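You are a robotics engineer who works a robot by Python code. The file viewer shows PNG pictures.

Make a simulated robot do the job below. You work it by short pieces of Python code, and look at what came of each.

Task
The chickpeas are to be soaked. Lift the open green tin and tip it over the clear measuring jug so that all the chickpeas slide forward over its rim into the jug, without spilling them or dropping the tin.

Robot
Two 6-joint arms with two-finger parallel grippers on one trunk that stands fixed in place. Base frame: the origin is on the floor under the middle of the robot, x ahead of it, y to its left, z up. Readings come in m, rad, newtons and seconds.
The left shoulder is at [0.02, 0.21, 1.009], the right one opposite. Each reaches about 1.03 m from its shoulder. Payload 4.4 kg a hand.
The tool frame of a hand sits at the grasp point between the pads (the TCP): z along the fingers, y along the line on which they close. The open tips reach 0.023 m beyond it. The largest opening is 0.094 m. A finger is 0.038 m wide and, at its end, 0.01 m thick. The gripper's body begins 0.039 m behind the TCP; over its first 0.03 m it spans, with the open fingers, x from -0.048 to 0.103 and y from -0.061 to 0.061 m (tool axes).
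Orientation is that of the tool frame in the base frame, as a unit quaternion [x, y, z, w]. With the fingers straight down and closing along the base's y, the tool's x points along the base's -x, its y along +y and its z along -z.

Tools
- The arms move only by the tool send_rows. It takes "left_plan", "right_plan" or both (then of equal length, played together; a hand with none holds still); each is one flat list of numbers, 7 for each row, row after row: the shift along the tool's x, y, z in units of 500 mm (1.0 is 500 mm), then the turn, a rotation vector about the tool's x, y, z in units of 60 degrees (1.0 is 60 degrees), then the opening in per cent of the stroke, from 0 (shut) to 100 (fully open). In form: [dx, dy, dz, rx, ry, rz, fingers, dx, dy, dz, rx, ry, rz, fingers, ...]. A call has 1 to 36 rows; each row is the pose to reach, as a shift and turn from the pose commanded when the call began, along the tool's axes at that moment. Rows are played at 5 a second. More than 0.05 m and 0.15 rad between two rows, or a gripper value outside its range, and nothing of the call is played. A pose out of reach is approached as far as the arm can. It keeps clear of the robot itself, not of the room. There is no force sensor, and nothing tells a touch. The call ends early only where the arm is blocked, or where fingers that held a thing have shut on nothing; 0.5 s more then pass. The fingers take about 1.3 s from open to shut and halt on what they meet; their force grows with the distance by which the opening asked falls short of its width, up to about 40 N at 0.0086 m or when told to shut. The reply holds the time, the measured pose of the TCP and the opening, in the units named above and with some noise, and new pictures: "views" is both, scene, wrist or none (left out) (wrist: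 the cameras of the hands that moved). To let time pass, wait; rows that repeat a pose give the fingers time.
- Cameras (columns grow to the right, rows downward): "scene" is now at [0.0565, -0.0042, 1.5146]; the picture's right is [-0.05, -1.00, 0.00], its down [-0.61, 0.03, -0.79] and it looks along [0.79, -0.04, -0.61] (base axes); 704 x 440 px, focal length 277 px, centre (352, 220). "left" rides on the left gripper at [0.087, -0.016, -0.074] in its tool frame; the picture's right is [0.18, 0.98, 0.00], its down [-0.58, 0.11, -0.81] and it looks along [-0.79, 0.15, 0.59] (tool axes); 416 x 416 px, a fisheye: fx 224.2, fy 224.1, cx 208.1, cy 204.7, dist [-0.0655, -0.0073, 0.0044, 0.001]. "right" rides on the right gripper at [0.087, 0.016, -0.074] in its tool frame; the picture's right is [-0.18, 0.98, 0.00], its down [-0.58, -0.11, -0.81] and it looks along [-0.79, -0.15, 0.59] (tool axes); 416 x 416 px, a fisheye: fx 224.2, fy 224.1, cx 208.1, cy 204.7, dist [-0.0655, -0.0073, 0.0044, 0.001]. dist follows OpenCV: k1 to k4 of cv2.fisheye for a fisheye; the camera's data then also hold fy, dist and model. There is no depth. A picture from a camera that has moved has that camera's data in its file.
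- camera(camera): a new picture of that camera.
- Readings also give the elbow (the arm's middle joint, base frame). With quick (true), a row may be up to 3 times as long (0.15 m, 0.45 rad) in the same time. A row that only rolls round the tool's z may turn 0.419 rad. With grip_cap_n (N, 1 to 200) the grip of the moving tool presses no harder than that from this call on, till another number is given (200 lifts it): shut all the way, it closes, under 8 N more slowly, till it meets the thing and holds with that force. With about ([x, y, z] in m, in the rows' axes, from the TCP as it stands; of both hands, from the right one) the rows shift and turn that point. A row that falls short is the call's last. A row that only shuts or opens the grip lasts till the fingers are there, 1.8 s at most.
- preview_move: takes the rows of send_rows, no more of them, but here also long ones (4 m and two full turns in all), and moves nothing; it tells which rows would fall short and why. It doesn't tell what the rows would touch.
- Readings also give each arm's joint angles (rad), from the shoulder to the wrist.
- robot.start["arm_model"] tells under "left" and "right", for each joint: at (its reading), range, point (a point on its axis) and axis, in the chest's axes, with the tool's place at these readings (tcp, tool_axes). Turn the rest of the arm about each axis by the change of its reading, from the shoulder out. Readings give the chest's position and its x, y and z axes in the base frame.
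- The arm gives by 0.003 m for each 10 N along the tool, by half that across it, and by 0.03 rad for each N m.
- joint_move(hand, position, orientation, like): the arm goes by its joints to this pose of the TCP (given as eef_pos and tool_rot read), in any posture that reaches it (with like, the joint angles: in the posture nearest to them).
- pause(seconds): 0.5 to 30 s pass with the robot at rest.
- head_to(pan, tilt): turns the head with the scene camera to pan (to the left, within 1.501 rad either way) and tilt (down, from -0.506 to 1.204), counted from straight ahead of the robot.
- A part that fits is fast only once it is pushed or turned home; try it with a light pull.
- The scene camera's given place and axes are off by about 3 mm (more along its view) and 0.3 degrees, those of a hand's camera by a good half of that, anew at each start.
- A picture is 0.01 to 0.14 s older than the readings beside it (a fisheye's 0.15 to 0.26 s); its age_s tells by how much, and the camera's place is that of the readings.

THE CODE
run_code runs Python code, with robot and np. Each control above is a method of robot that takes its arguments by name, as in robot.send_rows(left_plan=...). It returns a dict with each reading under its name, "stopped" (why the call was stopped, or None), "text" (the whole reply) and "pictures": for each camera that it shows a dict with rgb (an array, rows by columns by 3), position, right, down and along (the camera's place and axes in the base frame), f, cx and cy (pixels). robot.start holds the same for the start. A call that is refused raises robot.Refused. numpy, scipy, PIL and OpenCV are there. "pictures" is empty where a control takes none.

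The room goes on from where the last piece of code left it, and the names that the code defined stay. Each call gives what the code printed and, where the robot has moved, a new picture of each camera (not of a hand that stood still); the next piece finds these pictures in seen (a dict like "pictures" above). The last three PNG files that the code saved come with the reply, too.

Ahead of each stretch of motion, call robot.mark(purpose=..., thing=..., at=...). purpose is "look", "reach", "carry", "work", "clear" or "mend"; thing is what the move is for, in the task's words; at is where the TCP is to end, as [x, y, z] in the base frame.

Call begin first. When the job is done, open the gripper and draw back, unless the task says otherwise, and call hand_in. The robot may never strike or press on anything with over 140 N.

Request:
begin()

```text
The code runs in /workdir/runs/start0.
clock: 0.0
left_eef_pos: [0.4749, 0.2375, 1.3964]
left_tool_rot: [0.001, 1.0, -0.002, 0.0]
left_grip_width: 0.0937
left_joint angles: [-0.492, 0.157, 0.0, 1.356, -0.314, 1.787, 0.449]
left_elbow: [0.1205, 0.3161, 1.4549]
right_eef_pos: [0.4951, -0.1868, 1.3626]
right_tool_rot: [0.0, 1.0, 0.0, 0.0]
right_grip_width: 0.0937
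right_joint angles: [-0.532, 0.215, 0.0, 1.408, -0.302, 1.696, 0.522]
right_elbow: [0.1411, -0.294, 1.4546]
chest position: [0.0005, 0.0003, 1.0095]
chest axes: [[1.0, 0.0, 0.0], [0.0, 1.0, 0.0], [0.0, 0.0, 1.0]]
head pan, tilt: [-0.049, 0.654]
at 0 s; pictures: scene, right, left
```

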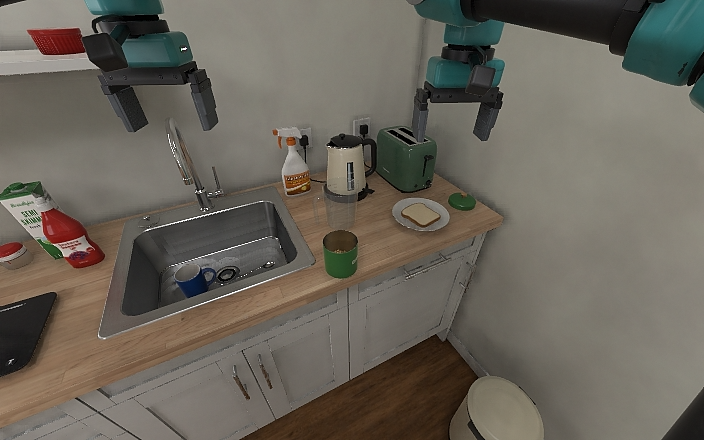

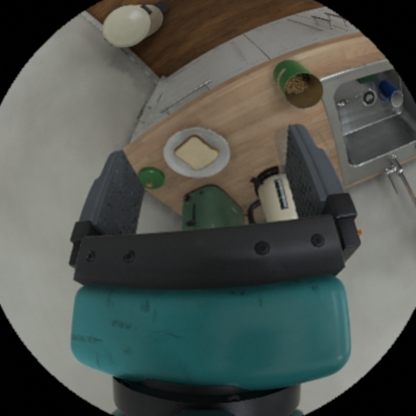

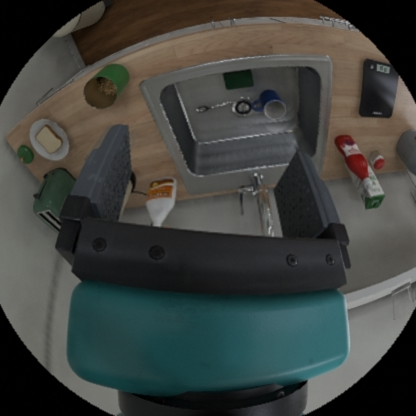

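```python
from PIL import Image
import cv2, json
st=robot.start
print(st.keys())
print(st['text'])
print(json.dumps(st['arm_model'],default=lambda o:np.array(o).tolist()))
P0=st['pictures']
for k,p in P0.items():
    print(k,{a:b for a,b in p.items() if a!='rgb'})
def crop(p,box,s,name):
    im=Image.fromarray(p['rgb'] if isinstance(p,dict) else p).crop(box)
    im=im.resize((im.width*s,im.height*s),Image.BICUBIC); im.save(name)
crop(P0['scene'],(270,120,430,300),6,'a.png')
crop(P0['right'],(220,40,360,240),5,'b.png')
crop(P0['left'],(50,40,200,240),5,'c.png')
```

```text
dict_keys(['stopped', 'text', 'clock', 'left_eef_pos', 'left_tool_rot', 'left_grip_width', 'left_joint angles', 'left_elbow', 'right_eef_pos', 'right_tool_rot', 'right_grip_width', 'right_joint angles', 'right_elbow', 'chest position', 'chest axes', 'head pan, tilt', 'pictures', 'arm_model'])
clock: 0.0
left_eef_pos: [0.4749, 0.2375, 1.3964]
left_tool_rot: [0.001, 1.0, -0.002, 0.0]
left_grip_width: 0.0937
left_joint angles: [-0.492, 0.157, 0.0, 1.356, -0.314, 1.787, 0.449]
left_elbow: [0.1205, 0.3161, 1.4549]
right_eef_pos: [0.4951, -0.1868, 1.3626]
right_tool_rot: [0.0, 1.0, 0.0, 0.0]
right_grip_width: 0.0937
right_joint angles: [-0.532, 0.215, 0.0, 1.408, -0.302, 1.696, 0.522]
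right_elbow: [0.1411, -0.294, 1.4546]
chest position: [0.0005, 0.0003, 1.0095]
chest axes: [[1.0, 0.0, 0.0], [0.0, 1.0, 0.0], [0.0, 0.0, 1.0]]
head pan, tilt: [-0.049, 0.654]
{"left": {"at": [-0.49288, 0.15725, 0.0, 1.35664, -0.31381, 1.78722, 0.44942], "range": [[-2.25147, 2.25147], [-1.46608, 2.05949], [0.0, 0.0], [0.03491, 2.56563], [-2.86234, 2.86234], [-2.00713, 2.00713], [-3.00197, 3.00197]], "point": [[0.02, 0.1484, -0.1677], [0.02, 0.2096, 0.0], [0.0393, 0.2474, 0.1337], [0.1202, 0.3152, 0.4463], [0.2224, 0.28, 0.5099], [0.4746, 0.2368, 0.5641], [0.4746, 0.2367, 0.4941]], "axis": [[0.0, 0.3429, 0.9394], [0.4732, 0.8276, -0.3021], [0.0, 0.0, 0.0], [0.4732, 0.8276, -0.3021], [-0.8796, 0.4242, -0.2154], [0.4346, 0.9006, -0.0007], [-0.0004, 0.001, 1.0]], "slides": [false, false, false, false, false, false, false], "tcp": [0.4747, 0.2366, 0.3871], "tool_axes": [[-1.0, 0.0002, -0.0004], [0.0002, 1.0, -0.001], [0.0004, -0.001, -1.0]]}, "right": {"at": [-0.53285, 0.21502, 0.0, 1.40778, -0.30212, 1.69629, 0.5215], "range": [[-2.25147, 2.25147], [-1.46608, 2.05949], [0.0, 0.0], [0.03491, 2.56563], [-2.86234, 2.86234], [-2.00713, 2.00713], [-3.00197, 3.00197]], "point": [[0.02, -0.1484, -0.1677], [0.02, -0.2096, 0.0], [0.0458, -0.2423, 0.134], [0.1404, -0.2966, 0.4453], [0.2442, -0.251, 0.499], [0.4961, -0.1877, 0.5305], [0.4961, -0.1877, 0.4605]], "axis": [[0.0, 0.3429, -0.9394], [-0.508, 0.8092, 0.2954], [0.0, 0.0, 0.0], [-0.508, 0.8092, 0.2954], [0.8602, 0.4943, 0.1251], [-0.4983, 0.867, 0.0001], [0.0, 0.0001, -1.0]], "slides": [false, false, false, false, false, false, false], "tcp": [0.4961, -0.1877, 0.3535], "tool_axes": [[-1.0, 0.0, 0.0], [0.0, 1.0, 0.0001], [0.0, 0.0001, -1.0]]}}
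scene {'position': array([ 0.0565, -0.0042,  1.5146]), 'right': array([-0.0481, -0.9988,  0.    ]), 'down': array([-0.6087,  0.0293, -0.7929]), 'along': array([ 0.792 , -0.0381, -0.6094]), 'f': 276.9, 'cx': 352.0, 'cy': 220.0, 'age_s': 0.039}
right {'position': array([ 0.4096, -0.1726,  1.4349]), 'right': array([ 1.845e-01,  9.828e-01, -9.000e-04]), 'down': array([ 0.5819, -0.1085,  0.806 ]), 'along': array([ 0.7921, -0.1492, -0.5919]), 'f': 224.2, 'cx': 208.1, 'cy': 204.7, 'fy': 224.1, 'dist': array([-0.0655, -0.0073,  0.0044,  0.001 ]), 'model': 'fisheye', 'age_s': 0.187}
left {'position': array([0.3879, 0.2183, 1.4712]), 'right': array([-0.183 ,  0.9831, -0.0012]), 'down': array([0.5803, 0.1091, 0.8071]), 'along': array([ 0.7936,  0.147 , -0.5905]), 'f': 224.2, 'cx': 208.1, 'cy': 204.7, 'fy': 224.1, 'dist': array([-0.0655, -0.0073,  0.0044,  0.001 ]), 'model': 'fisheye', 'age_s': 0.196}
at 0 s; pictures: a.png, b.png, c.png
```

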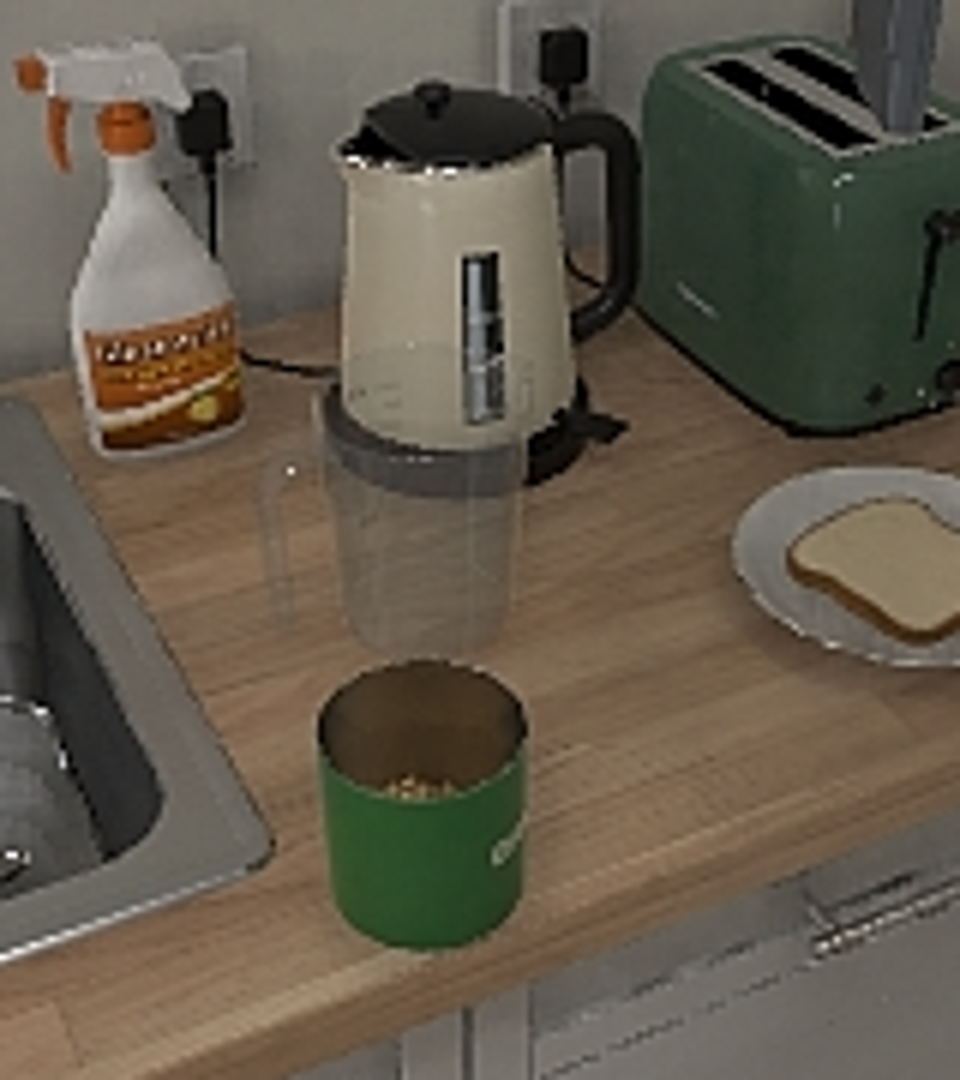

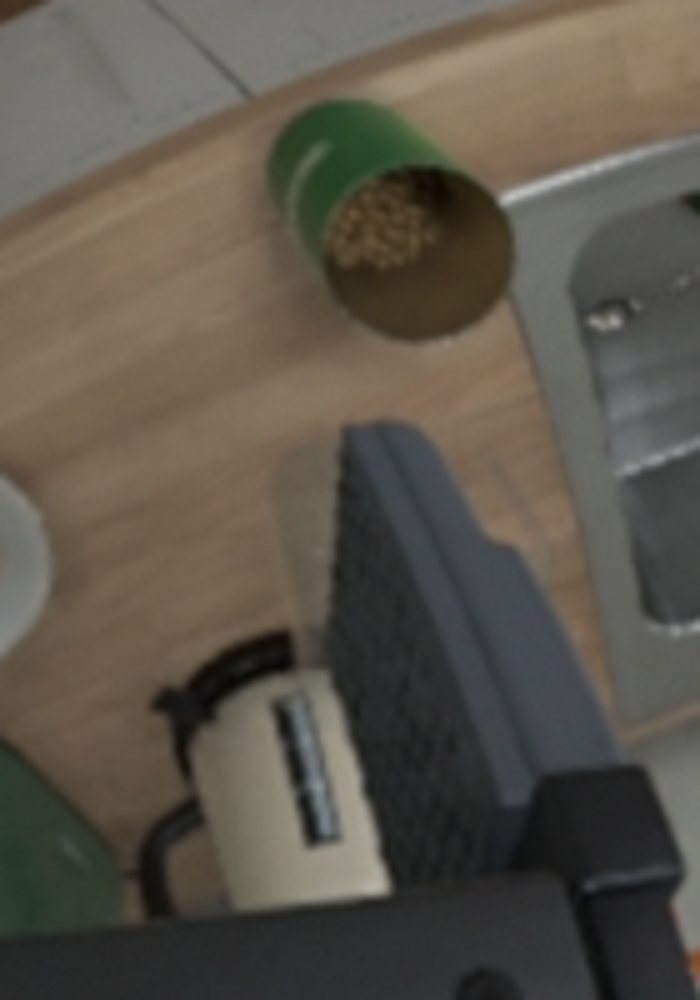

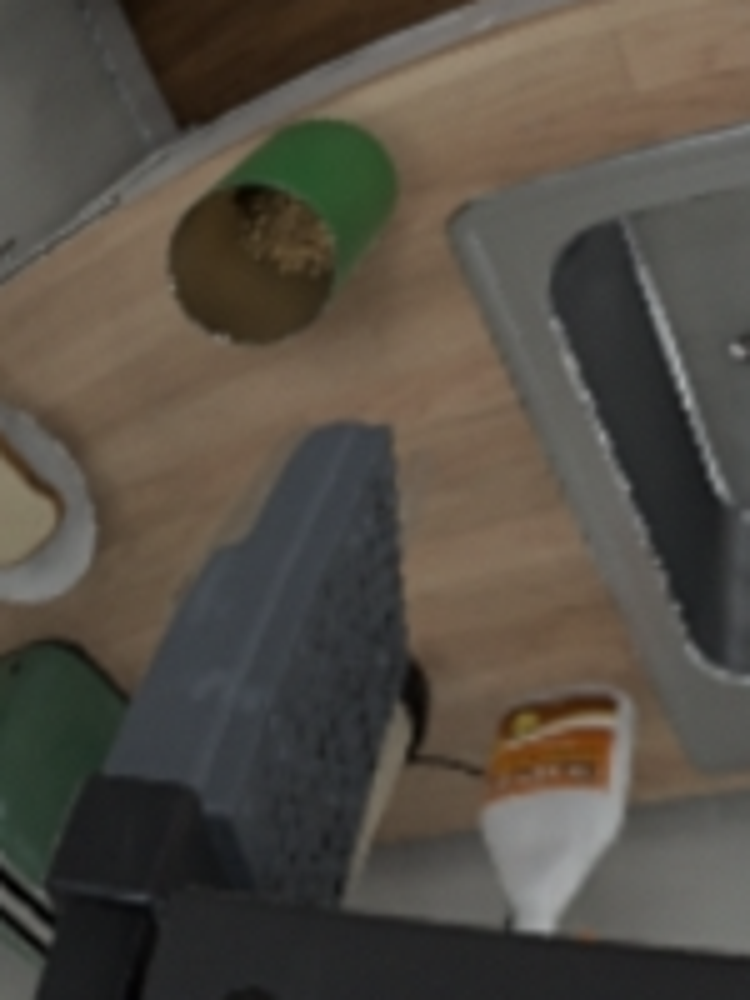

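```python
from scipy.spatial.transform import Rotation as Rot, Slerp
from scipy.optimize import least_squares
def proj(p,X):
    X=np.atleast_2d(X)-p['position']
    x=X@p['right'];y=X@p['down'];z=X@p['along']
    if p.get('model')=='fisheye':
        r=np.hypot(x,y);th=np.arctan2(r,z);k=p['dist']
        td=th*(1+k[0]*th**2+k[1]*th**4+k[2]*th**6+k[3]*th**8)
        return np.c_[p['cx']+p['f']*td*x/r,p['cy']+p['fy']*td*y/r]
    return np.c_[p['cx']+p['f']*x/z,p['cy']+p['f']*y/z]
def ray(p,u,v):
    if p.get('model')=='fisheye':
        a=(u-p['cx'])/p['f'];b=(v-p['cy'])/p['fy'];td=np.hypot(a,b);k=p['dist'];th=td
        for i in range(50): th=td/(1+k[0]*th**2+k[1]*th**4+k[2]*th**6+k[3]*th**8)
        d=np.sin(th)*(a/td*p['right']+b/td*p['down'])+np.cos(th)*p['along']
    else:
        d=(u-p['cx'])/p['f']*p['right']+(v-p['cy'])/p['f']*p['down']+p['along']
    return d/np.linalg.norm(d)
def onz(p,u,v,z):
    d=ray(p,u,v);return p['position']+d*(z-p['position'][2])/d[2]
def tri(obs):
    A=np.zeros((3,3));b=np.zeros(3)
    for p,u,v in obs:
        d=ray(p,u,v);M=np.eye(3)-np.outer(d,d);A+=M;b+=M@p['position']
    X=np.linalg.solve(A,b)
    return X,[np.round(proj(p,X)[0]-[u,v],1) for p,u,v in obs]
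def avg(cam,n=8):
    ps=[robot.camera(camera=cam)['pictures'][cam] for i in range(n)]
    p=dict(ps[0]);p['rgb']=np.mean([q['rgb'].astype(float) for q in ps],0).round().astype(np.uint8)
    for k in('position','right','down','along'): p[k]=np.mean([q[k] for q in ps],0)
    return p
S=avg('scene');R=avg('right');L=avg('left')
print('tin rim centre',tri([(S,270+423/6,120+729/6),(R,220+420/5,40+252/5),(L,50+252/5,40+263/5)]))
print('sink corner',tri([(S,270+272/6,120+855/6),(R,220+497/5,40+205/5),(L,50+452/5,40+212/5)]))
print('lid knob',tri([(S,463,196),(R,149.5,184),(L,21,158)]))
def crop(p,box,s,name,lo=None,hi=None):
    a=p['rgb'] if isinstance(p,dict) else p
    if lo is not None: a=np.clip((a.astype(float)-lo)*255/(hi-lo),0,255).astype(np.uint8)
    im=Image.fromarray(a).crop(box)
    im=im.resize((im.width*s,im.height*s),Image.BICUBIC); im.save(name)
crop(S,(305,165,375,240),14,'a.png',50,170)
crop(S,(310,220,375,285),14,'b.png',0,170)
crop(S,(0,0,704,440),2,'c.png')
```

```text
tin rim centre (array([ 6.14642170e-01, -6.58026205e-04,  1.00919549e+00]), [array([0.3, 1.1]), array([1., 1.]), array([-0.5,  0.2])])
sink corner (array([0.62527367, 0.07777778, 0.92089645]), [array([-0.7,  0.9]), array([0.2, 0.7]), array([-1. ,  0.2])])
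lid knob (array([ 0.893321  , -0.45398231,  0.96557275]), [array([0.6, 0.2]), array([0.8, 0.2]), array([-0., -0.])])
at 0 s; pictures: a.png, b.png, c.png
```

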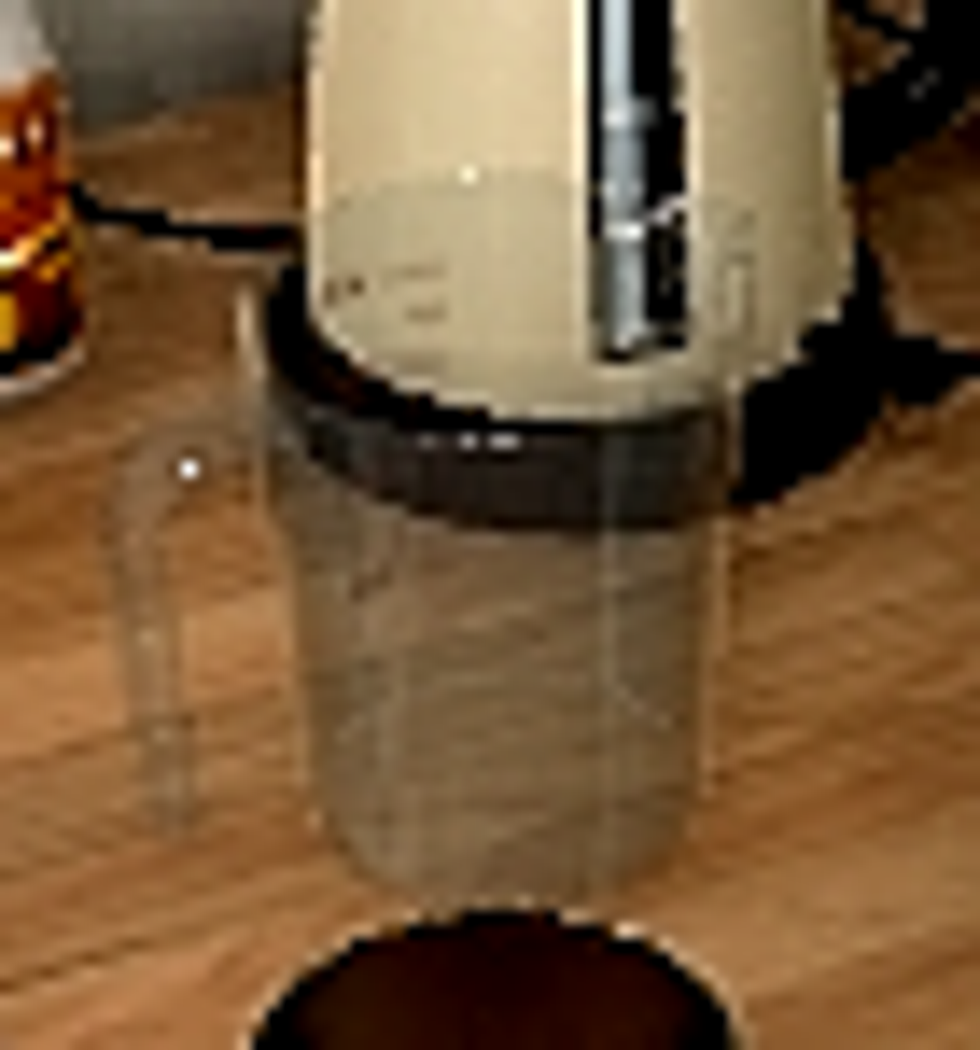

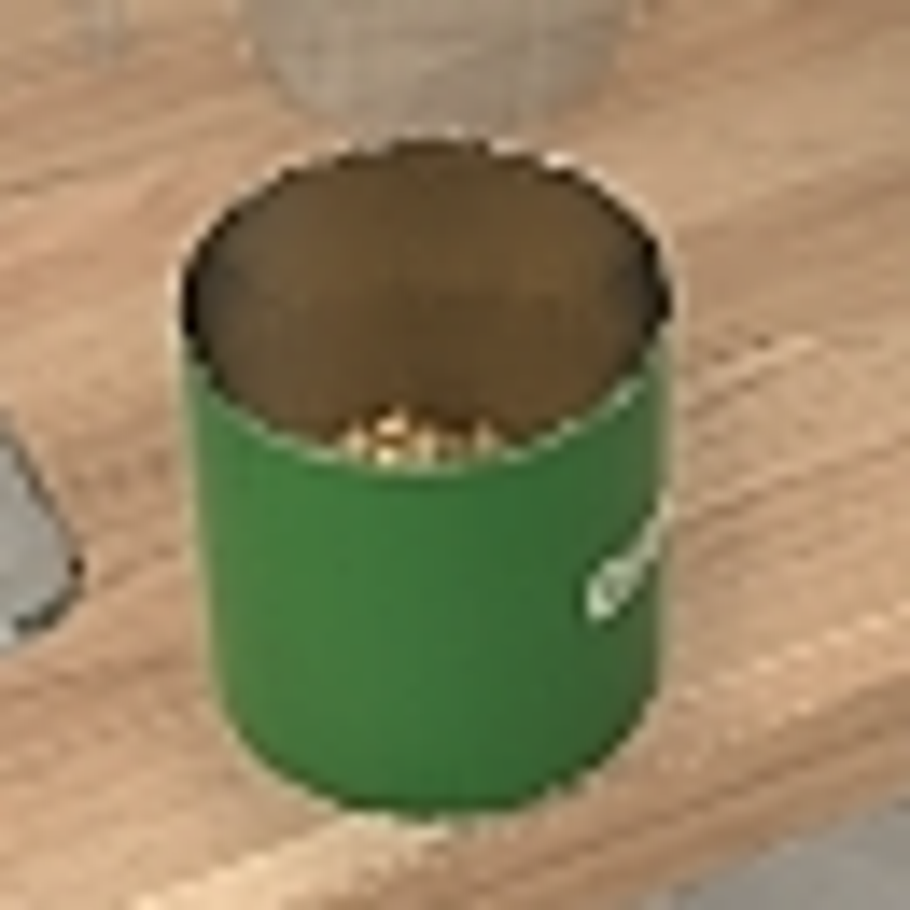

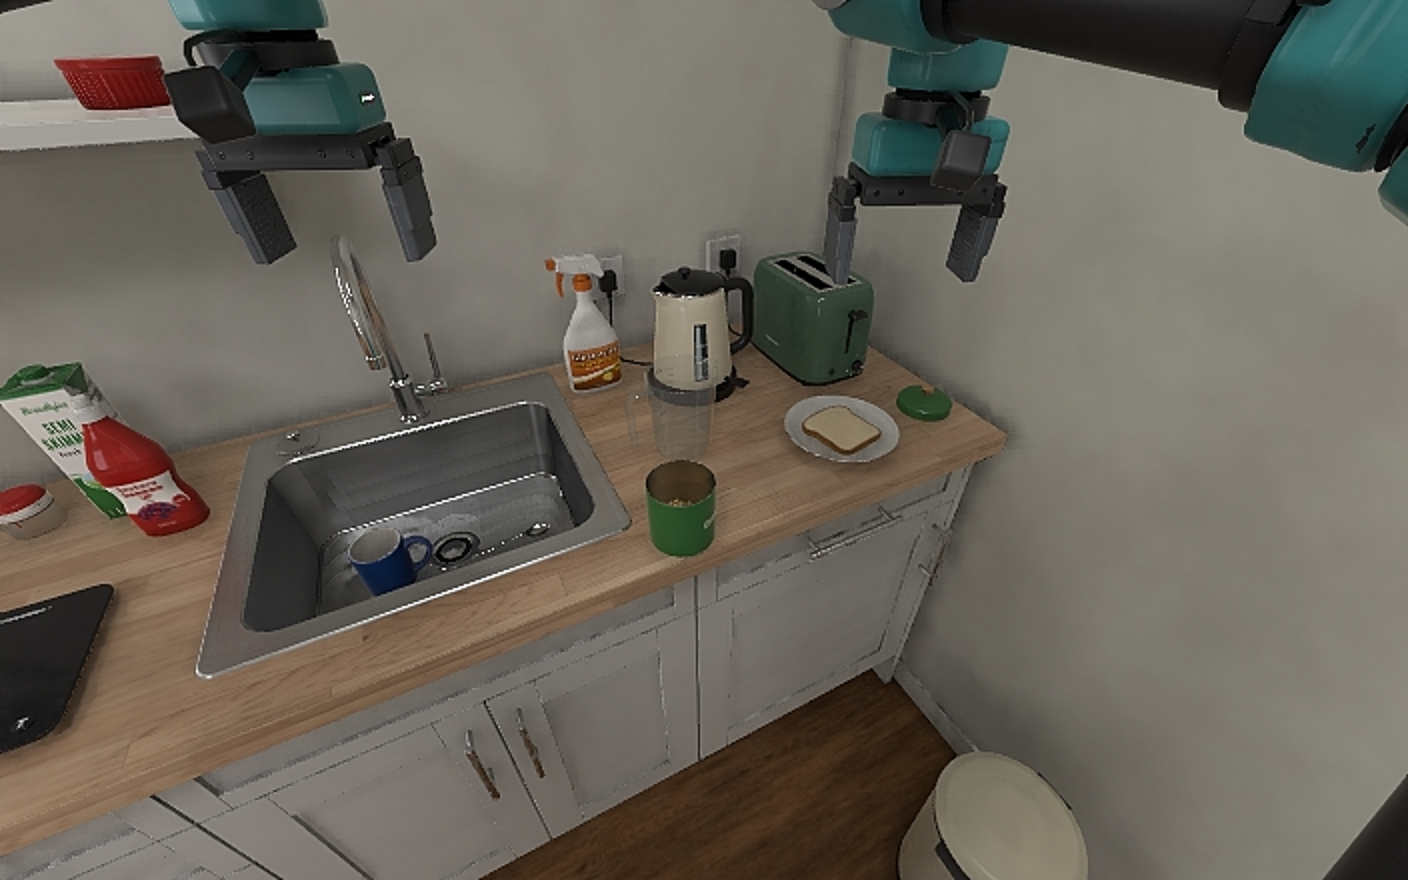

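```python
crop(R,(265,50,335,120),14,'a.png',0,170)
crop(L,(72,52,142,122),14,'b.png',0,170)
crop(R,(255,105,345,195),11,'c.png',40,150)
```

```text
at 0 s; pictures: a.png, b.png, c.png
```

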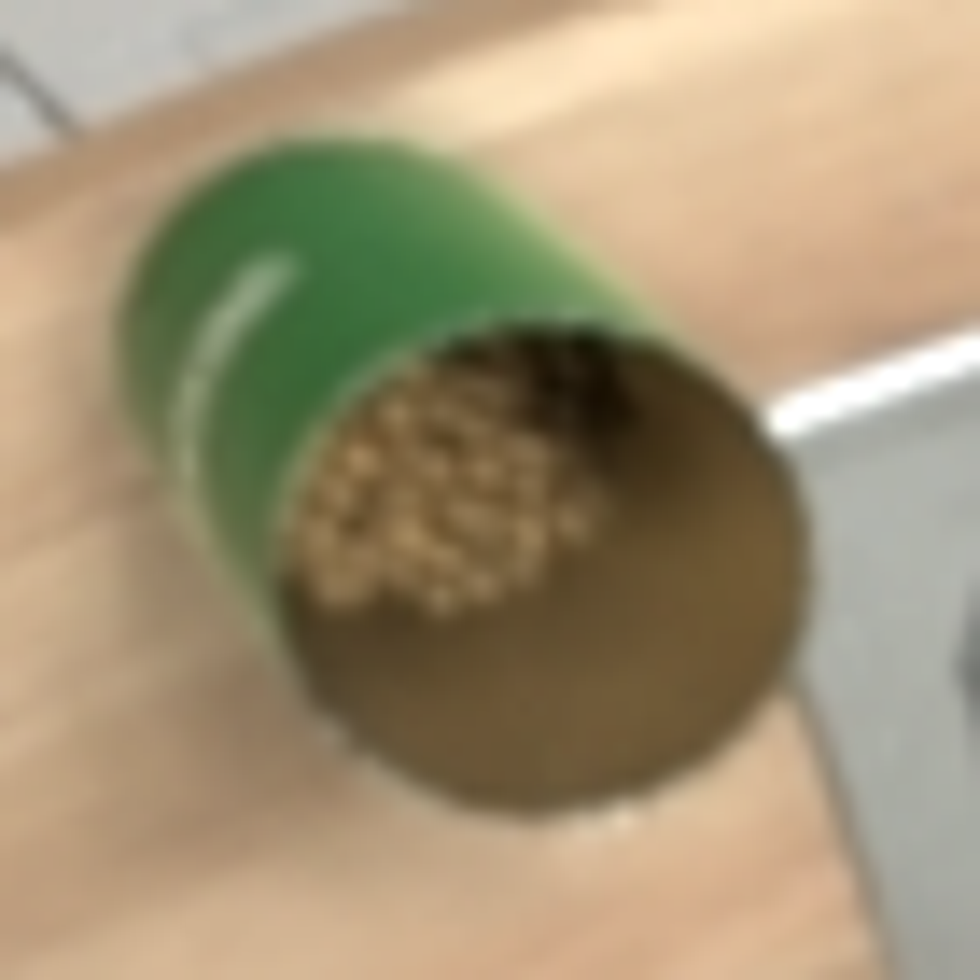

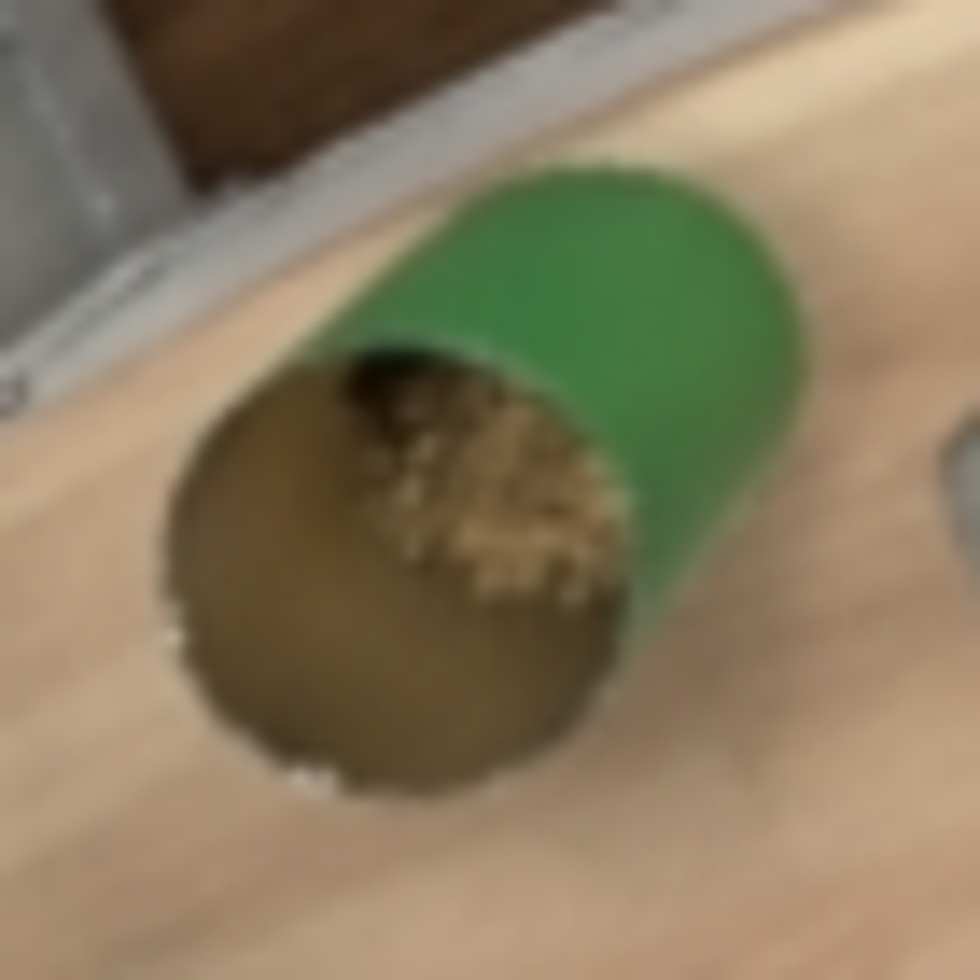

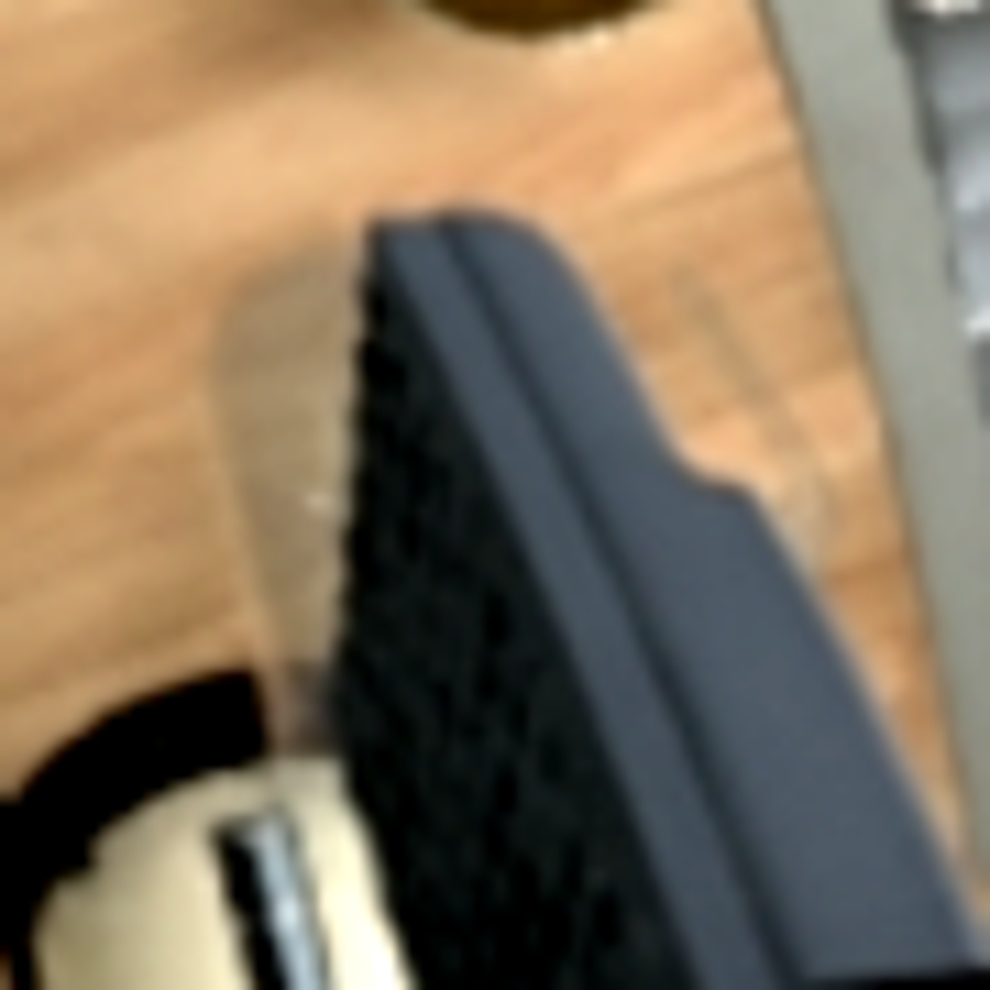

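```python
def pts(o,s,l): return np.array(l)/s+np.array(o)
Srim=pts((310,220),14,[(178,300),(210,222),(290,162),(430,137),(555,160),(640,220),(677,305),(640,392),(550,445),(420,470),(290,445),(210,385)])
Sbot=pts((310,220),14,[(235,735),(300,790),(430,820),(560,792),(635,730)])
Rrim=pts((265,50),14,[(270,560),(310,435),(410,345),(540,312),(680,340),(770,425),(815,570),(770,710),(620,815),(520,825),(340,742),(285,650)])
Rbot=pts((265,50),14,[(113,330),(150,230),(230,160),(330,130),(430,148)])
Lrim=pts((72,52),14,[(160,550),(200,440),(290,360),(400,338),(520,365),(600,440),(635,540),(615,680),(520,770),(410,803),(315,780),(172,635)])
Lbot=pts((72,52),14,[(500,185),(600,160),(710,185),(780,260),(808,360)])
T=np.linspace(0,2*np.pi,1441)
def circ(x,y,z,r): return np.c_[x+r*np.cos(T),y+r*np.sin(T),z+0*T]
def cres(p,C,P,off=0):
    q=proj(p,C)+off; c=q.mean(0); out=[]
    for a in P:
        i=np.argmin(((q[:-1]-a)**2).sum(1)); t=q[i+1]-q[i]; n=np.array([t[1],-t[0]]);n/=np.linalg.norm(n)
        if n@(q[i]-c)<0:n=-n
        out.append(n@(a-q[i]))
    return out
def f(v):
    x,y,zt,zb,r=v[:5];o=v[5:].reshape(3,2)
    res=[]
    for p,a,b,oo in((S,Srim,Sbot,o[0]),(R,Rrim,Rbot,o[1]),(L,Lrim,Lbot,o[2])):
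        res+=cres(p,circ(x,y,zt,r),a,oo)+cres(p,circ(x,y,zb,r),b,oo)
    return np.r_[res,0.3*v[5:]]
s=least_squares(f,[0.615,0,1.01,0.91,0.046]+[0]*6,diff_step=None,x_scale=[.001]*5+[1]*6)
print(s.x.round(4),np.std(s.fun))
tin=s.x[:5];offS=s.x[5:7]
Jrim=pts((305,165),14,[(243,300),(330,208),(468,172),(570,176),(680,205),(500,440),(430,438),(745,330)])
Jbot=pts((305,165),14,[(322,810),(360,870),(430,910),(620,895),(680,840),(700,780)])
for zb in(0.905,0.91,0.915,0.92):
  def g(v):
    x,y,zt,rt,rb=v
    return np.r_[cres(S,circ(x,y,zt,rt),Jrim,offS),cres(S,circ(x,y,zb,rb),Jbot,offS)]
  s2=least_squares(g,[0.8,0,1.05,0.055,0.045],x_scale=.001);print(zb,s2.x.round(4),s2.fun.round(1))
print('handle tip',tri([(S,305+170/14,165+825/14),(R,255+680/11,105+265/11)]))
for n,(u,v) in dict(edgeL=(0,413),edgeM=(345,281),edgeR=(503,216),kettlefront=(345,203),plateL=(392,211),plateF=(425,231),spray=(297,196),backwall=(281,182),tap=(207,209)).items(): print(n,onz(S,u,v,0.915).round(3))
```

```text
[ 6.1480e-01 -5.0000e-04  1.0096e+00  9.1220e-01  4.7700e-02 -2.5460e-01
 -1.3254e+00 -5.0300e-01 -4.0310e-01  7.6500e-02  1.1220e-01] 0.16228555213740822
0.905 [ 0.8322 -0.0051  1.0512  0.0594  0.0479] [-0.2 -0.1  0.1  0.   0.3  0.1  0.2 -0.2  0.1 -0.1  0.2  0.1 -0.4  0.1]
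0.91 [ 0.8258 -0.0051  1.055   0.0589  0.0475] [-0.2 -0.1  0.1  0.   0.3  0.1  0.2 -0.2  0.1 -0.1  0.2  0.1 -0.4  0.1]
0.915 [ 0.8195 -0.0051  1.0588  0.0584  0.0471] [-0.2 -0.1  0.1  0.   0.3  0.1  0.2 -0.2  0.1 -0.1  0.2  0.1 -0.4  0.1]
0.92 [ 0.8131 -0.0051  1.0626  0.0579  0.0467] [-0.2 -0.1  0.1  0.   0.3  0.1  0.2 -0.2  0.1 -0.1  0.2  0.1 -0.4  0.1]
handle tip (array([0.76814405, 0.0723739 , 0.950587  ]), [array([1. , 1.1]), array([1.2, 1.1])])
edgeL [0.278 0.642 0.915]
edgeM [ 0.561 -0.009  0.915]
edgeR [ 0.833 -0.589  0.915]
kettlefront [ 0.945 -0.02   0.915]
plateL [ 0.883 -0.193  0.915]
plateF [ 0.763 -0.285  0.915]
spray [1.004 0.171 0.915]
backwall [1.12  0.252 0.915]
tap [0.929 0.498 0.915]
at 0 s; pictures: none, as the robot has not moved
```

```python
AM=st['arm_model']['right'];CH=np.array(st['chest position'])
def fk(q):
    Rm=np.eye(3);t=np.zeros(3);Pj=[]
    for i in range(7):
        ax=np.array(AM['axis'][i]);pt=np.array(AM['point'][i]);Pj.append(Rm@pt+t+CH)
        if np.linalg.norm(ax)<.5: continue
        Ri=Rot.from_rotvec(ax/np.linalg.norm(ax)*(q[i]-AM['at'][i])).as_matrix()
        t=t+Rm@(pt-Ri@pt);Rm=Rm@Ri
    return Rm@np.array(AM['tcp'])+t+CH,Rot.from_matrix(Rm@np.array(AM['tool_axes']).T),np.array(Pj)
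def ik(p,r,q0):
    def f(q):
        a,b,_=fk(q);return np.r_[a-p,0.3*(b*r.inv()).as_rotvec(),q[2]]
    s=least_squares(f,q0);return s.x,np.abs(s.fun).max()
rs=[robot.camera(camera='scene') for i in range(12)]
p_meas=np.mean([r['right_eef_pos'] for r in rs],0);print(p_meas,np.std([r['right_eef_pos'] for r in rs],0),rs[0]['right_tool_rot'],rs[-1]['clock'])
R0=Rot.from_quat([0,1,0,0])
G=np.array([0.615,0.0445,0.992])
JUG=np.array([0.823,-0.005,1.057])
lip_t=R0.inv().apply(np.array([0.615,-0.048,1.0096])-G);print('lip in tool',lip_t)
def pour_pose(th,back,h):
    r=Rot.from_rotvec([np.radians(th),0,0])*R0
    return JUG+np.array([0,back,h])-r.apply(lip_t),r
q=np.array(AM['at'])
for name,(p,r) in [('mid',(np.array([0.596,0.008,1.2]),R0)),('grasp',(G,R0)),('lift',(G+[0,0,.12],R0))]+[(th,pour_pose(th,b,h)) for th,b,h in[(30,.06,.07),(60,.025,.035),(75,.022,.022),(90,.022,.015),(105,.022,.017),(120,.02,.03),(130,.015,.045)]]:
    q,e=ik(p,r,q);Pj=fk(q)[2]
    print(name,p.round(3),q.round(2),round(e,4),'elbow',Pj[3].round(2),'wrist',Pj[5].round(3))
crop(S,(395,0,535,150),7,'a.png')
```

```text
Traceback (most recent call last):
  File "code5", line 16, in <module>
    p_meas=np.mean([r['right_eef_pos'] for r in rs],0);print(p_meas,np.std([r['right_eef_pos'] for r in rs],0),rs[0]['right_tool_rot'],rs[-1]['clock'])
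                    ~^^^^^^^^^^^^^^^^^
KeyError: 'right_eef_pos'
at 0 s; pictures: none, as the robot has not moved
```

```python
print(rs[0].keys(),rs[0]['text'],R['position'])
R0=Rot.from_quat([0,1,0,0])
G=np.array([0.615,0.0445,0.992])
JUG=np.array([0.823,-0.005,1.057])
lip_t=R0.inv().apply(np.array([0.615,-0.048,1.0096])-G);print('lip in tool',lip_t)
def pour_pose(th,back,h):
    r=Rot.from_rotvec([np.radians(th),0,0])*R0
    return JUG+np.array([0,back,h])-r.apply(lip_t),r
q=np.array(AM['at'])
for name,(p,r) in [('mid',(np.array([0.596,0.008,1.2]),R0)),('grasp',(G,R0)),('lift',(G+[0,0,.12],R0))]+[(th,pour_pose(th,b,h)) for th,b,h in[(30,.06,.07),(60,.025,.035),(75,.022,.022),(90,.022,.015),(105,.022,.017),(120,.02,.03),(130,.015,.045)]]:
    q,e=ik(p,r,q);Pj=fk(q)[2]
    print(name,p.round(3),q.round(2),round(e,4),'elbow',Pj[3].round(2),'wrist',Pj[5].round(3))
crop(S,(395,0,535,150),7,'a.png')
```

```text
dict_keys(['stopped', 'text', 'taken', 'pictures']) taken [ 0.4096 -0.1726  1.4349]
lip in tool [ 0.     -0.0925 -0.0176]
mid [0.596 0.008 1.2  ] [-0.62  0.6  -0.    1.39 -0.29  1.37  0.71] 0.0 elbow [ 0.26 -0.17  1.41] wrist [0.596 0.008 1.377]
grasp [0.615 0.044 0.992] [-0.56  0.8   0.    1.62 -0.37  0.95  0.81] 0.0 elbow [ 0.33 -0.13  1.35] wrist [0.615 0.045 1.169]
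lift [0.615 0.044 1.112] [-0.61  0.71  0.    1.45 -0.31  1.21  0.75] 0.0 elbow [ 0.3  -0.14  1.38] wrist [0.615 0.045 1.289]
30 [0.823 0.144 1.158] [-0.5   1.26 -0.    0.17  0.14  1.55  0.51] 0.0354 elbow [ 0.42 -0.04  1.18] wrist [0.775 0.039 1.295]
60 [0.823 0.081 1.163] [-0.33  1.27  0.    0.08  0.65  1.53  0.39] 0.0054 elbow [ 0.45 -0.11  1.15] wrist [ 0.816 -0.073  1.25 ]
75 [0.823 0.058 1.164] [-0.25  1.42 -0.   -0.24  0.92  1.6   0.46] 0.0 elbow [ 0.47 -0.11  1.08] wrist [ 0.823 -0.113  1.21 ]
90 [0.823 0.035 1.164] [-0.18  1.53  0.   -0.43  1.18  1.58  0.5 ] 0.0 elbow [ 0.48 -0.12  1.02] wrist [ 0.823 -0.142  1.165]
105 [0.823 0.01  1.168] [-0.12  1.61 -0.   -0.52  1.44  1.51  0.5 ] 0.0 elbow [ 0.48 -0.14  0.97] wrist [ 0.823 -0.161  1.122]
120 [ 0.823 -0.016  1.176] [-0.07  1.66 -0.   -0.56  1.7   1.43  0.46] 0.0 elbow [ 0.48 -0.15  0.94] wrist [ 0.823 -0.169  1.087]
130 [ 0.823 -0.036  1.184] [-0.04  1.69 -0.   -0.57  1.87  1.38  0.42] 0.0 elbow [ 0.48 -0.16  0.93] wrist [ 0.823 -0.172  1.07 ]
at 0 s; pictures: a.png
```

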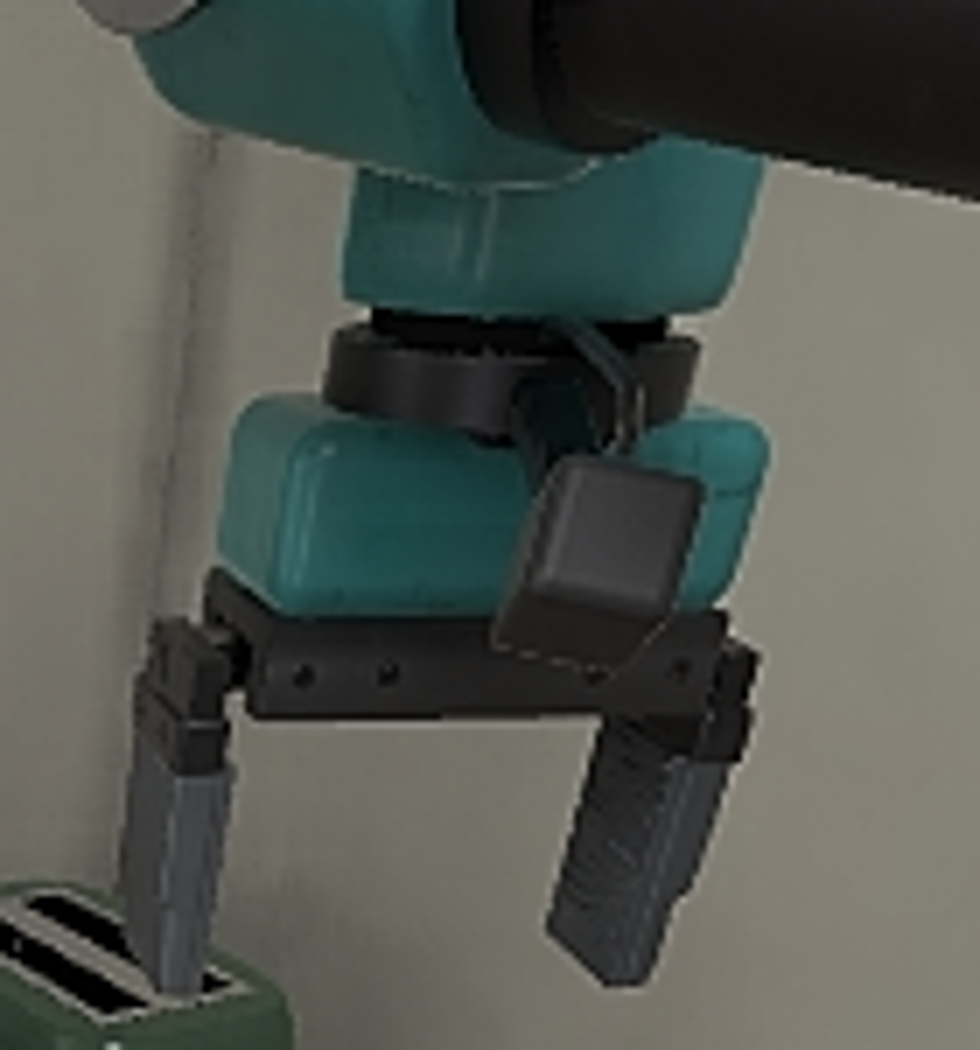

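```python
def ik(p,r,q0):
    def f(q):
        a,b,_=fk(q);return np.r_[a-p,0.3*(b*r.inv()).as_rotvec(),q[2]]
    lo=np.array(AM['range'])[:,0]-1e-3;hi=np.array(AM['range'])[:,1]+1e-3;lo[3]=0.2
    s=least_squares(f,np.clip(q0,lo+1e-4,hi-1e-4),bounds=(lo,hi));return s.x,np.abs(s.fun).max()
TIN=np.array([0.6148,-0.0005,1.0096]);RT=0.0475
def setup(phi):
    global d,RG,G,lip_t,AX
    Rz=Rot.from_rotvec([0,0,-np.radians(phi)]);d=Rz.apply([0,-1,0]);RG=Rz*R0;AX=Rz.apply([1,0,0])
    G=TIN-0.045*d+[0,0,-0.018];lip_t=RG.inv().apply(TIN+RT*d-G)
def lip_pose(lip,th):
    r=Rot.from_rotvec(AX*np.radians(th))*RG;return lip-r.apply(lip_t),r
def pour_pose(th,back,h): return lip_pose(JUG-back*d+[0,0,h],th)
for phi in(25,35,45):
    setup(phi);q=np.array(AM['at']);print('phi',phi)
    for name,(p,r) in [('grasp',(G,RG)),('lift',(G+[0,0,.17],RG))]+[(th,pour_pose(th,b,h)) for th,b,h in[(45,.02,.07),(55,.022,.045),(65,.022,.03),(75,.022,.022),(90,.022,.015),(105,.022,.017),(120,.02,.03),(130,.015,.045)]]:
        q,e=ik(p,r,q);Pj=fk(q)[2]
        print(name,p.round(3),q.round(2),round(e,4),'elbow',Pj[3].round(2),'wrist',Pj[5].round(3))
def onx(p,u,v,x):
    dd=ray(p,u,v);return p['position']+dd*(x-p['position'][0])/dd[0]
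print('kettle window bottom',tri([(S,305+620/14,165+355/14),(R,255+255/11,105+815/11)]))
print('kettle window top',tri([(S,270+478/6,120+253/6),(R,220+322/5,40+843/5)]))
print('spout',onx(S,326,145,1.02),'knob',onx(S,342,135,1.02),'spray nozzle',onx(S,273,132,1.0),'spray back',onx(S,301,137,1.04))
```

```text
phi 25
grasp [0.634 0.04  0.992] [-0.54  0.83 -0.    1.56 -0.36  0.98  1.21] 0.0 elbow [ 0.34 -0.13  1.34] wrist [0.634 0.04  1.169]
lift [0.634 0.04  1.162] [-0.61  0.72 -0.    1.28 -0.29  1.35  1.14] 0.0 elbow [ 0.3  -0.14  1.38] wrist [0.634 0.04  1.339]
45 [0.864 0.084 1.18 ] [-0.41  1.21  0.    0.2   0.22  1.27  0.78] 0.0137 elbow [ 0.43 -0.08  1.19] wrist [ 0.793 -0.033  1.298]
55 [0.861 0.076 1.167] [-0.37  1.14  0.    0.39  0.4   1.09  0.65] 0.0 elbow [ 0.43 -0.11  1.21] wrist [ 0.8   -0.055  1.269]
65 [0.856 0.065 1.163] [-0.33  1.03  0.    0.63  0.65  0.9   0.42] 0.0 elbow [ 0.42 -0.15  1.25] wrist [ 0.788 -0.08   1.238]
75 [0.85  0.052 1.164] [-0.27  0.98  0.    0.75  0.93  0.84  0.16] 0.0 elbow [ 0.42 -0.18  1.26] wrist [ 0.778 -0.103  1.21 ]
90 [0.84  0.031 1.164] [-0.19  0.95 -0.    0.88  1.37  0.88 -0.23] 0.0 elbow [ 0.42 -0.22  1.26] wrist [ 0.765 -0.129  1.165]
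105 [0.83  0.009 1.168] [-0.12  0.95  0.    0.97  1.71  1.04 -0.52] 0.0 elbow [ 0.42 -0.25  1.25] wrist [ 0.757 -0.146  1.122]
120 [ 0.818 -0.015  1.176] [-0.07  0.97  0.    1.02  1.96  1.26 -0.68] 0.0 elbow [ 0.43 -0.26  1.23] wrist [ 0.754 -0.154  1.088]
130 [ 0.81  -0.033  1.184] [-0.05  0.99 -0.    1.05  2.09  1.41 -0.74] 0.0 elbow [ 0.43 -0.27  1.23] wrist [ 0.753 -0.156  1.071]
phi 35
grasp [0.641 0.036 0.992] [-0.53  0.83  0.    1.54 -0.36  0.99  1.37] 0.0 elbow [ 0.34 -0.13  1.34] wrist [0.641 0.036 1.169]
lift [0.641 0.036 1.162] [-0.6   0.73  0.    1.26 -0.29  1.36  1.3 ] 0.0 elbow [ 0.3  -0.14  1.38] wrist [0.641 0.036 1.339]
45 [0.879 0.075 1.18 ] [-0.42  1.22 -0.    0.2   0.12  1.18  0.94] 0.011 elbow [ 0.43 -0.08  1.19] wrist [ 0.793 -0.03   1.299]
55 [0.875 0.069 1.167] [-0.38  1.09 -0.    0.52  0.29  0.9   0.79] 0.0 elbow [ 0.42 -0.12  1.24] wrist [ 0.791 -0.05   1.269]
65 [0.867 0.058 1.163] [-0.34  0.99  0.    0.73  0.57  0.7   0.53] 0.0 elbow [ 0.41 -0.15  1.27] wrist [ 0.775 -0.073  1.238]
75 [0.859 0.047 1.164] [-0.29  0.94 -0.    0.85  0.93  0.62  0.19] 0.0 elbow [ 0.41 -0.18  1.28] wrist [ 0.761 -0.093  1.21 ]
90 [0.846 0.028 1.164] [-0.2   0.91  0.    0.98  1.5   0.7  -0.36] 0.0 elbow [ 0.41 -0.22  1.28] wrist [ 0.744 -0.117  1.165]
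105 [0.832 0.008 1.168] [-0.12  0.91 -0.    1.08  1.88  0.92 -0.71] 0.0 elbow [ 0.41 -0.25  1.27] wrist [ 0.734 -0.132  1.122]
120 [ 0.817 -0.014  1.176] [-0.08  0.93 -0.    1.15  2.11  1.18 -0.89] 0.0 elbow [ 0.42 -0.26  1.25] wrist [ 0.729 -0.139  1.088]
130 [ 0.805 -0.03   1.184] [-0.06  0.95 -0.    1.17  2.21  1.36 -0.95] 0.0 elbow [ 0.42 -0.27  1.24] wrist [ 0.728 -0.141  1.071]
phi 45
grasp [0.647 0.031 0.992] [-0.52  0.84 -0.    1.52 -0.36  0.99  1.54] 0.0 elbow [ 0.35 -0.13  1.34] wrist [0.647 0.031 1.169]
lift [0.647 0.031 1.162] [-0.59  0.74  0.    1.25 -0.29  1.37  1.47] 0.0 elbow [ 0.31 -0.14  1.37] wrist [0.647 0.031 1.339]
45 [0.892 0.064 1.18 ] [-0.42  1.23 -0.    0.2  -0.    1.11  1.11] 0.0086 elbow [ 0.43 -0.07  1.18] wrist [ 0.793 -0.026  1.3  ]
55 [0.886 0.058 1.167] [-0.4   1.05  0.    0.62  0.14  0.73  0.99] 0.0 elbow [ 0.41 -0.12  1.25] wrist [ 0.784 -0.044  1.269]
65 [0.878 0.05  1.163] [-0.36  0.96 -0.    0.83  0.43  0.5   0.72] 0.0 elbow [ 0.4  -0.15  1.28] wrist [ 0.764 -0.064  1.238]
75 [0.868 0.04  1.164] [-0.31  0.91 -0.    0.92  0.9   0.41  0.25] 0.0 elbow [ 0.4  -0.18  1.29] wrist [ 0.747 -0.081  1.21 ]
90 [0.851 0.023 1.164] [-0.2   0.88  0.    1.05  1.7   0.54 -0.55] 0.0 elbow [ 0.4  -0.23  1.29] wrist [ 0.726 -0.102  1.165]
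105 [0.834 0.006 1.168] [-0.13  0.88 -0.    1.19  2.1   0.83 -0.95] 0.0 elbow [ 0.4  -0.25  1.28] wrist [ 0.713 -0.115  1.122]
120 [ 0.815 -0.013  1.176] [-0.09  0.9  -0.    1.26  2.28  1.14 -1.11] 0.0 elbow [ 0.41 -0.26  1.26] wrist [ 0.707 -0.121  1.088]
130 [ 0.801 -0.027  1.184] [-0.08  0.92 -0.    1.28  2.36  1.33 -1.16] 0.0 elbow [ 0.42 -0.27  1.26] wrist [ 0.705 -0.123  1.071]
kettle window bottom (array([ 0.95528215, -0.0405456 ,  0.96020006]), [array([0.9, 1. ]), array([1.1, 1.1])])
kettle window top (array([ 0.96541535, -0.04243968,  1.07083988]), [array([0.8, 1.3]), array([1.1, 1.4])])
spout [1.02       0.04365293 1.11909405] knob [ 1.02       -0.01503132  1.15497525] spray nozzle [1.         0.22011217 1.17710086] spray back [1.04       0.13290416 1.14279972]
at 0 s; pictures: none, as the robot has not moved
```

```python
from PIL import ImageDraw
setup(35)
cmd=[np.array([0.4961,-0.1877,1.3626]),R0]
CAMP=np.array([0.087,0.016,-0.074]);CAMA={k:R0.inv().apply(R[k]) for k in('right','down','along')}
def simcam(p,r):
    c=dict(R);c['position']=p+r.apply(CAMP)
    for k in CAMA:c[k]=r.apply(CAMA[k])
    return c
def bez(Ps,t):
    Ps=[np.array(a,float) for a in Ps]
    while len(Ps)>1: Ps=[a*(1-t)+b*t for a,b in zip(Ps,Ps[1:])]
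    return Ps[0]
def ss(t): t=np.clip(t,0,1);return t*t*(3-2*t)
P_start=cmd[0].copy()
def appr(t):
    return bez([P_start,[G[0],G[1],1.33],G+[0,0,.13],G],t),Rot.from_rotvec([0,0,-np.radians(35)*ss(t/0.75)])*R0
def overlay(p,curves,box=None,s=2,lo=None,hi=None):
    a=p['rgb']
    if lo is not None: a=np.clip((a.astype(float)-lo)*255/(hi-lo),0,255).astype(np.uint8)
    if box is None: box=(0,0,a.shape[1],a.shape[0])
    im=Image.fromarray(a).crop(box);im=im.resize((im.width*s,im.height*s),Image.BICUBIC);dr=ImageDraw.Draw(im)
    for C,col in curves:
        for u,v in (proj(p,C[::max(1,len(C)//48)])-box[:2])*s: dr.ellipse([u-1,v-1,u+1,v+1],fill=col)
    return im
def models(): return [(circ(*JUG,0.0587),'red'),(circ(JUG[0],JUG[1],0.912,0.0473),'orange'),(circ(*TIN,RT),'cyan')]
W=Image.new('RGB',(416*3,416*2))
for i,t in enumerate((.15,.25,.35,.45,.6,.8)):
    print(t,appr(t)[0].round(3));W.paste(overlay(simcam(*appr(t)),models(),s=1),(416*(i%3),416*(i//3)))
W.save('a.png')
```

```text
0.15 [ 0.552 -0.101  1.337]
0.25 [ 0.58  -0.058  1.309]
0.35 [ 0.601 -0.025  1.275]
0.45 [ 6.170e-01 -1.000e-03  1.235e+00]
0.6 [0.631 0.022 1.169]
0.8 [0.639 0.035 1.077]
at 0 s; pictures: a.png
```

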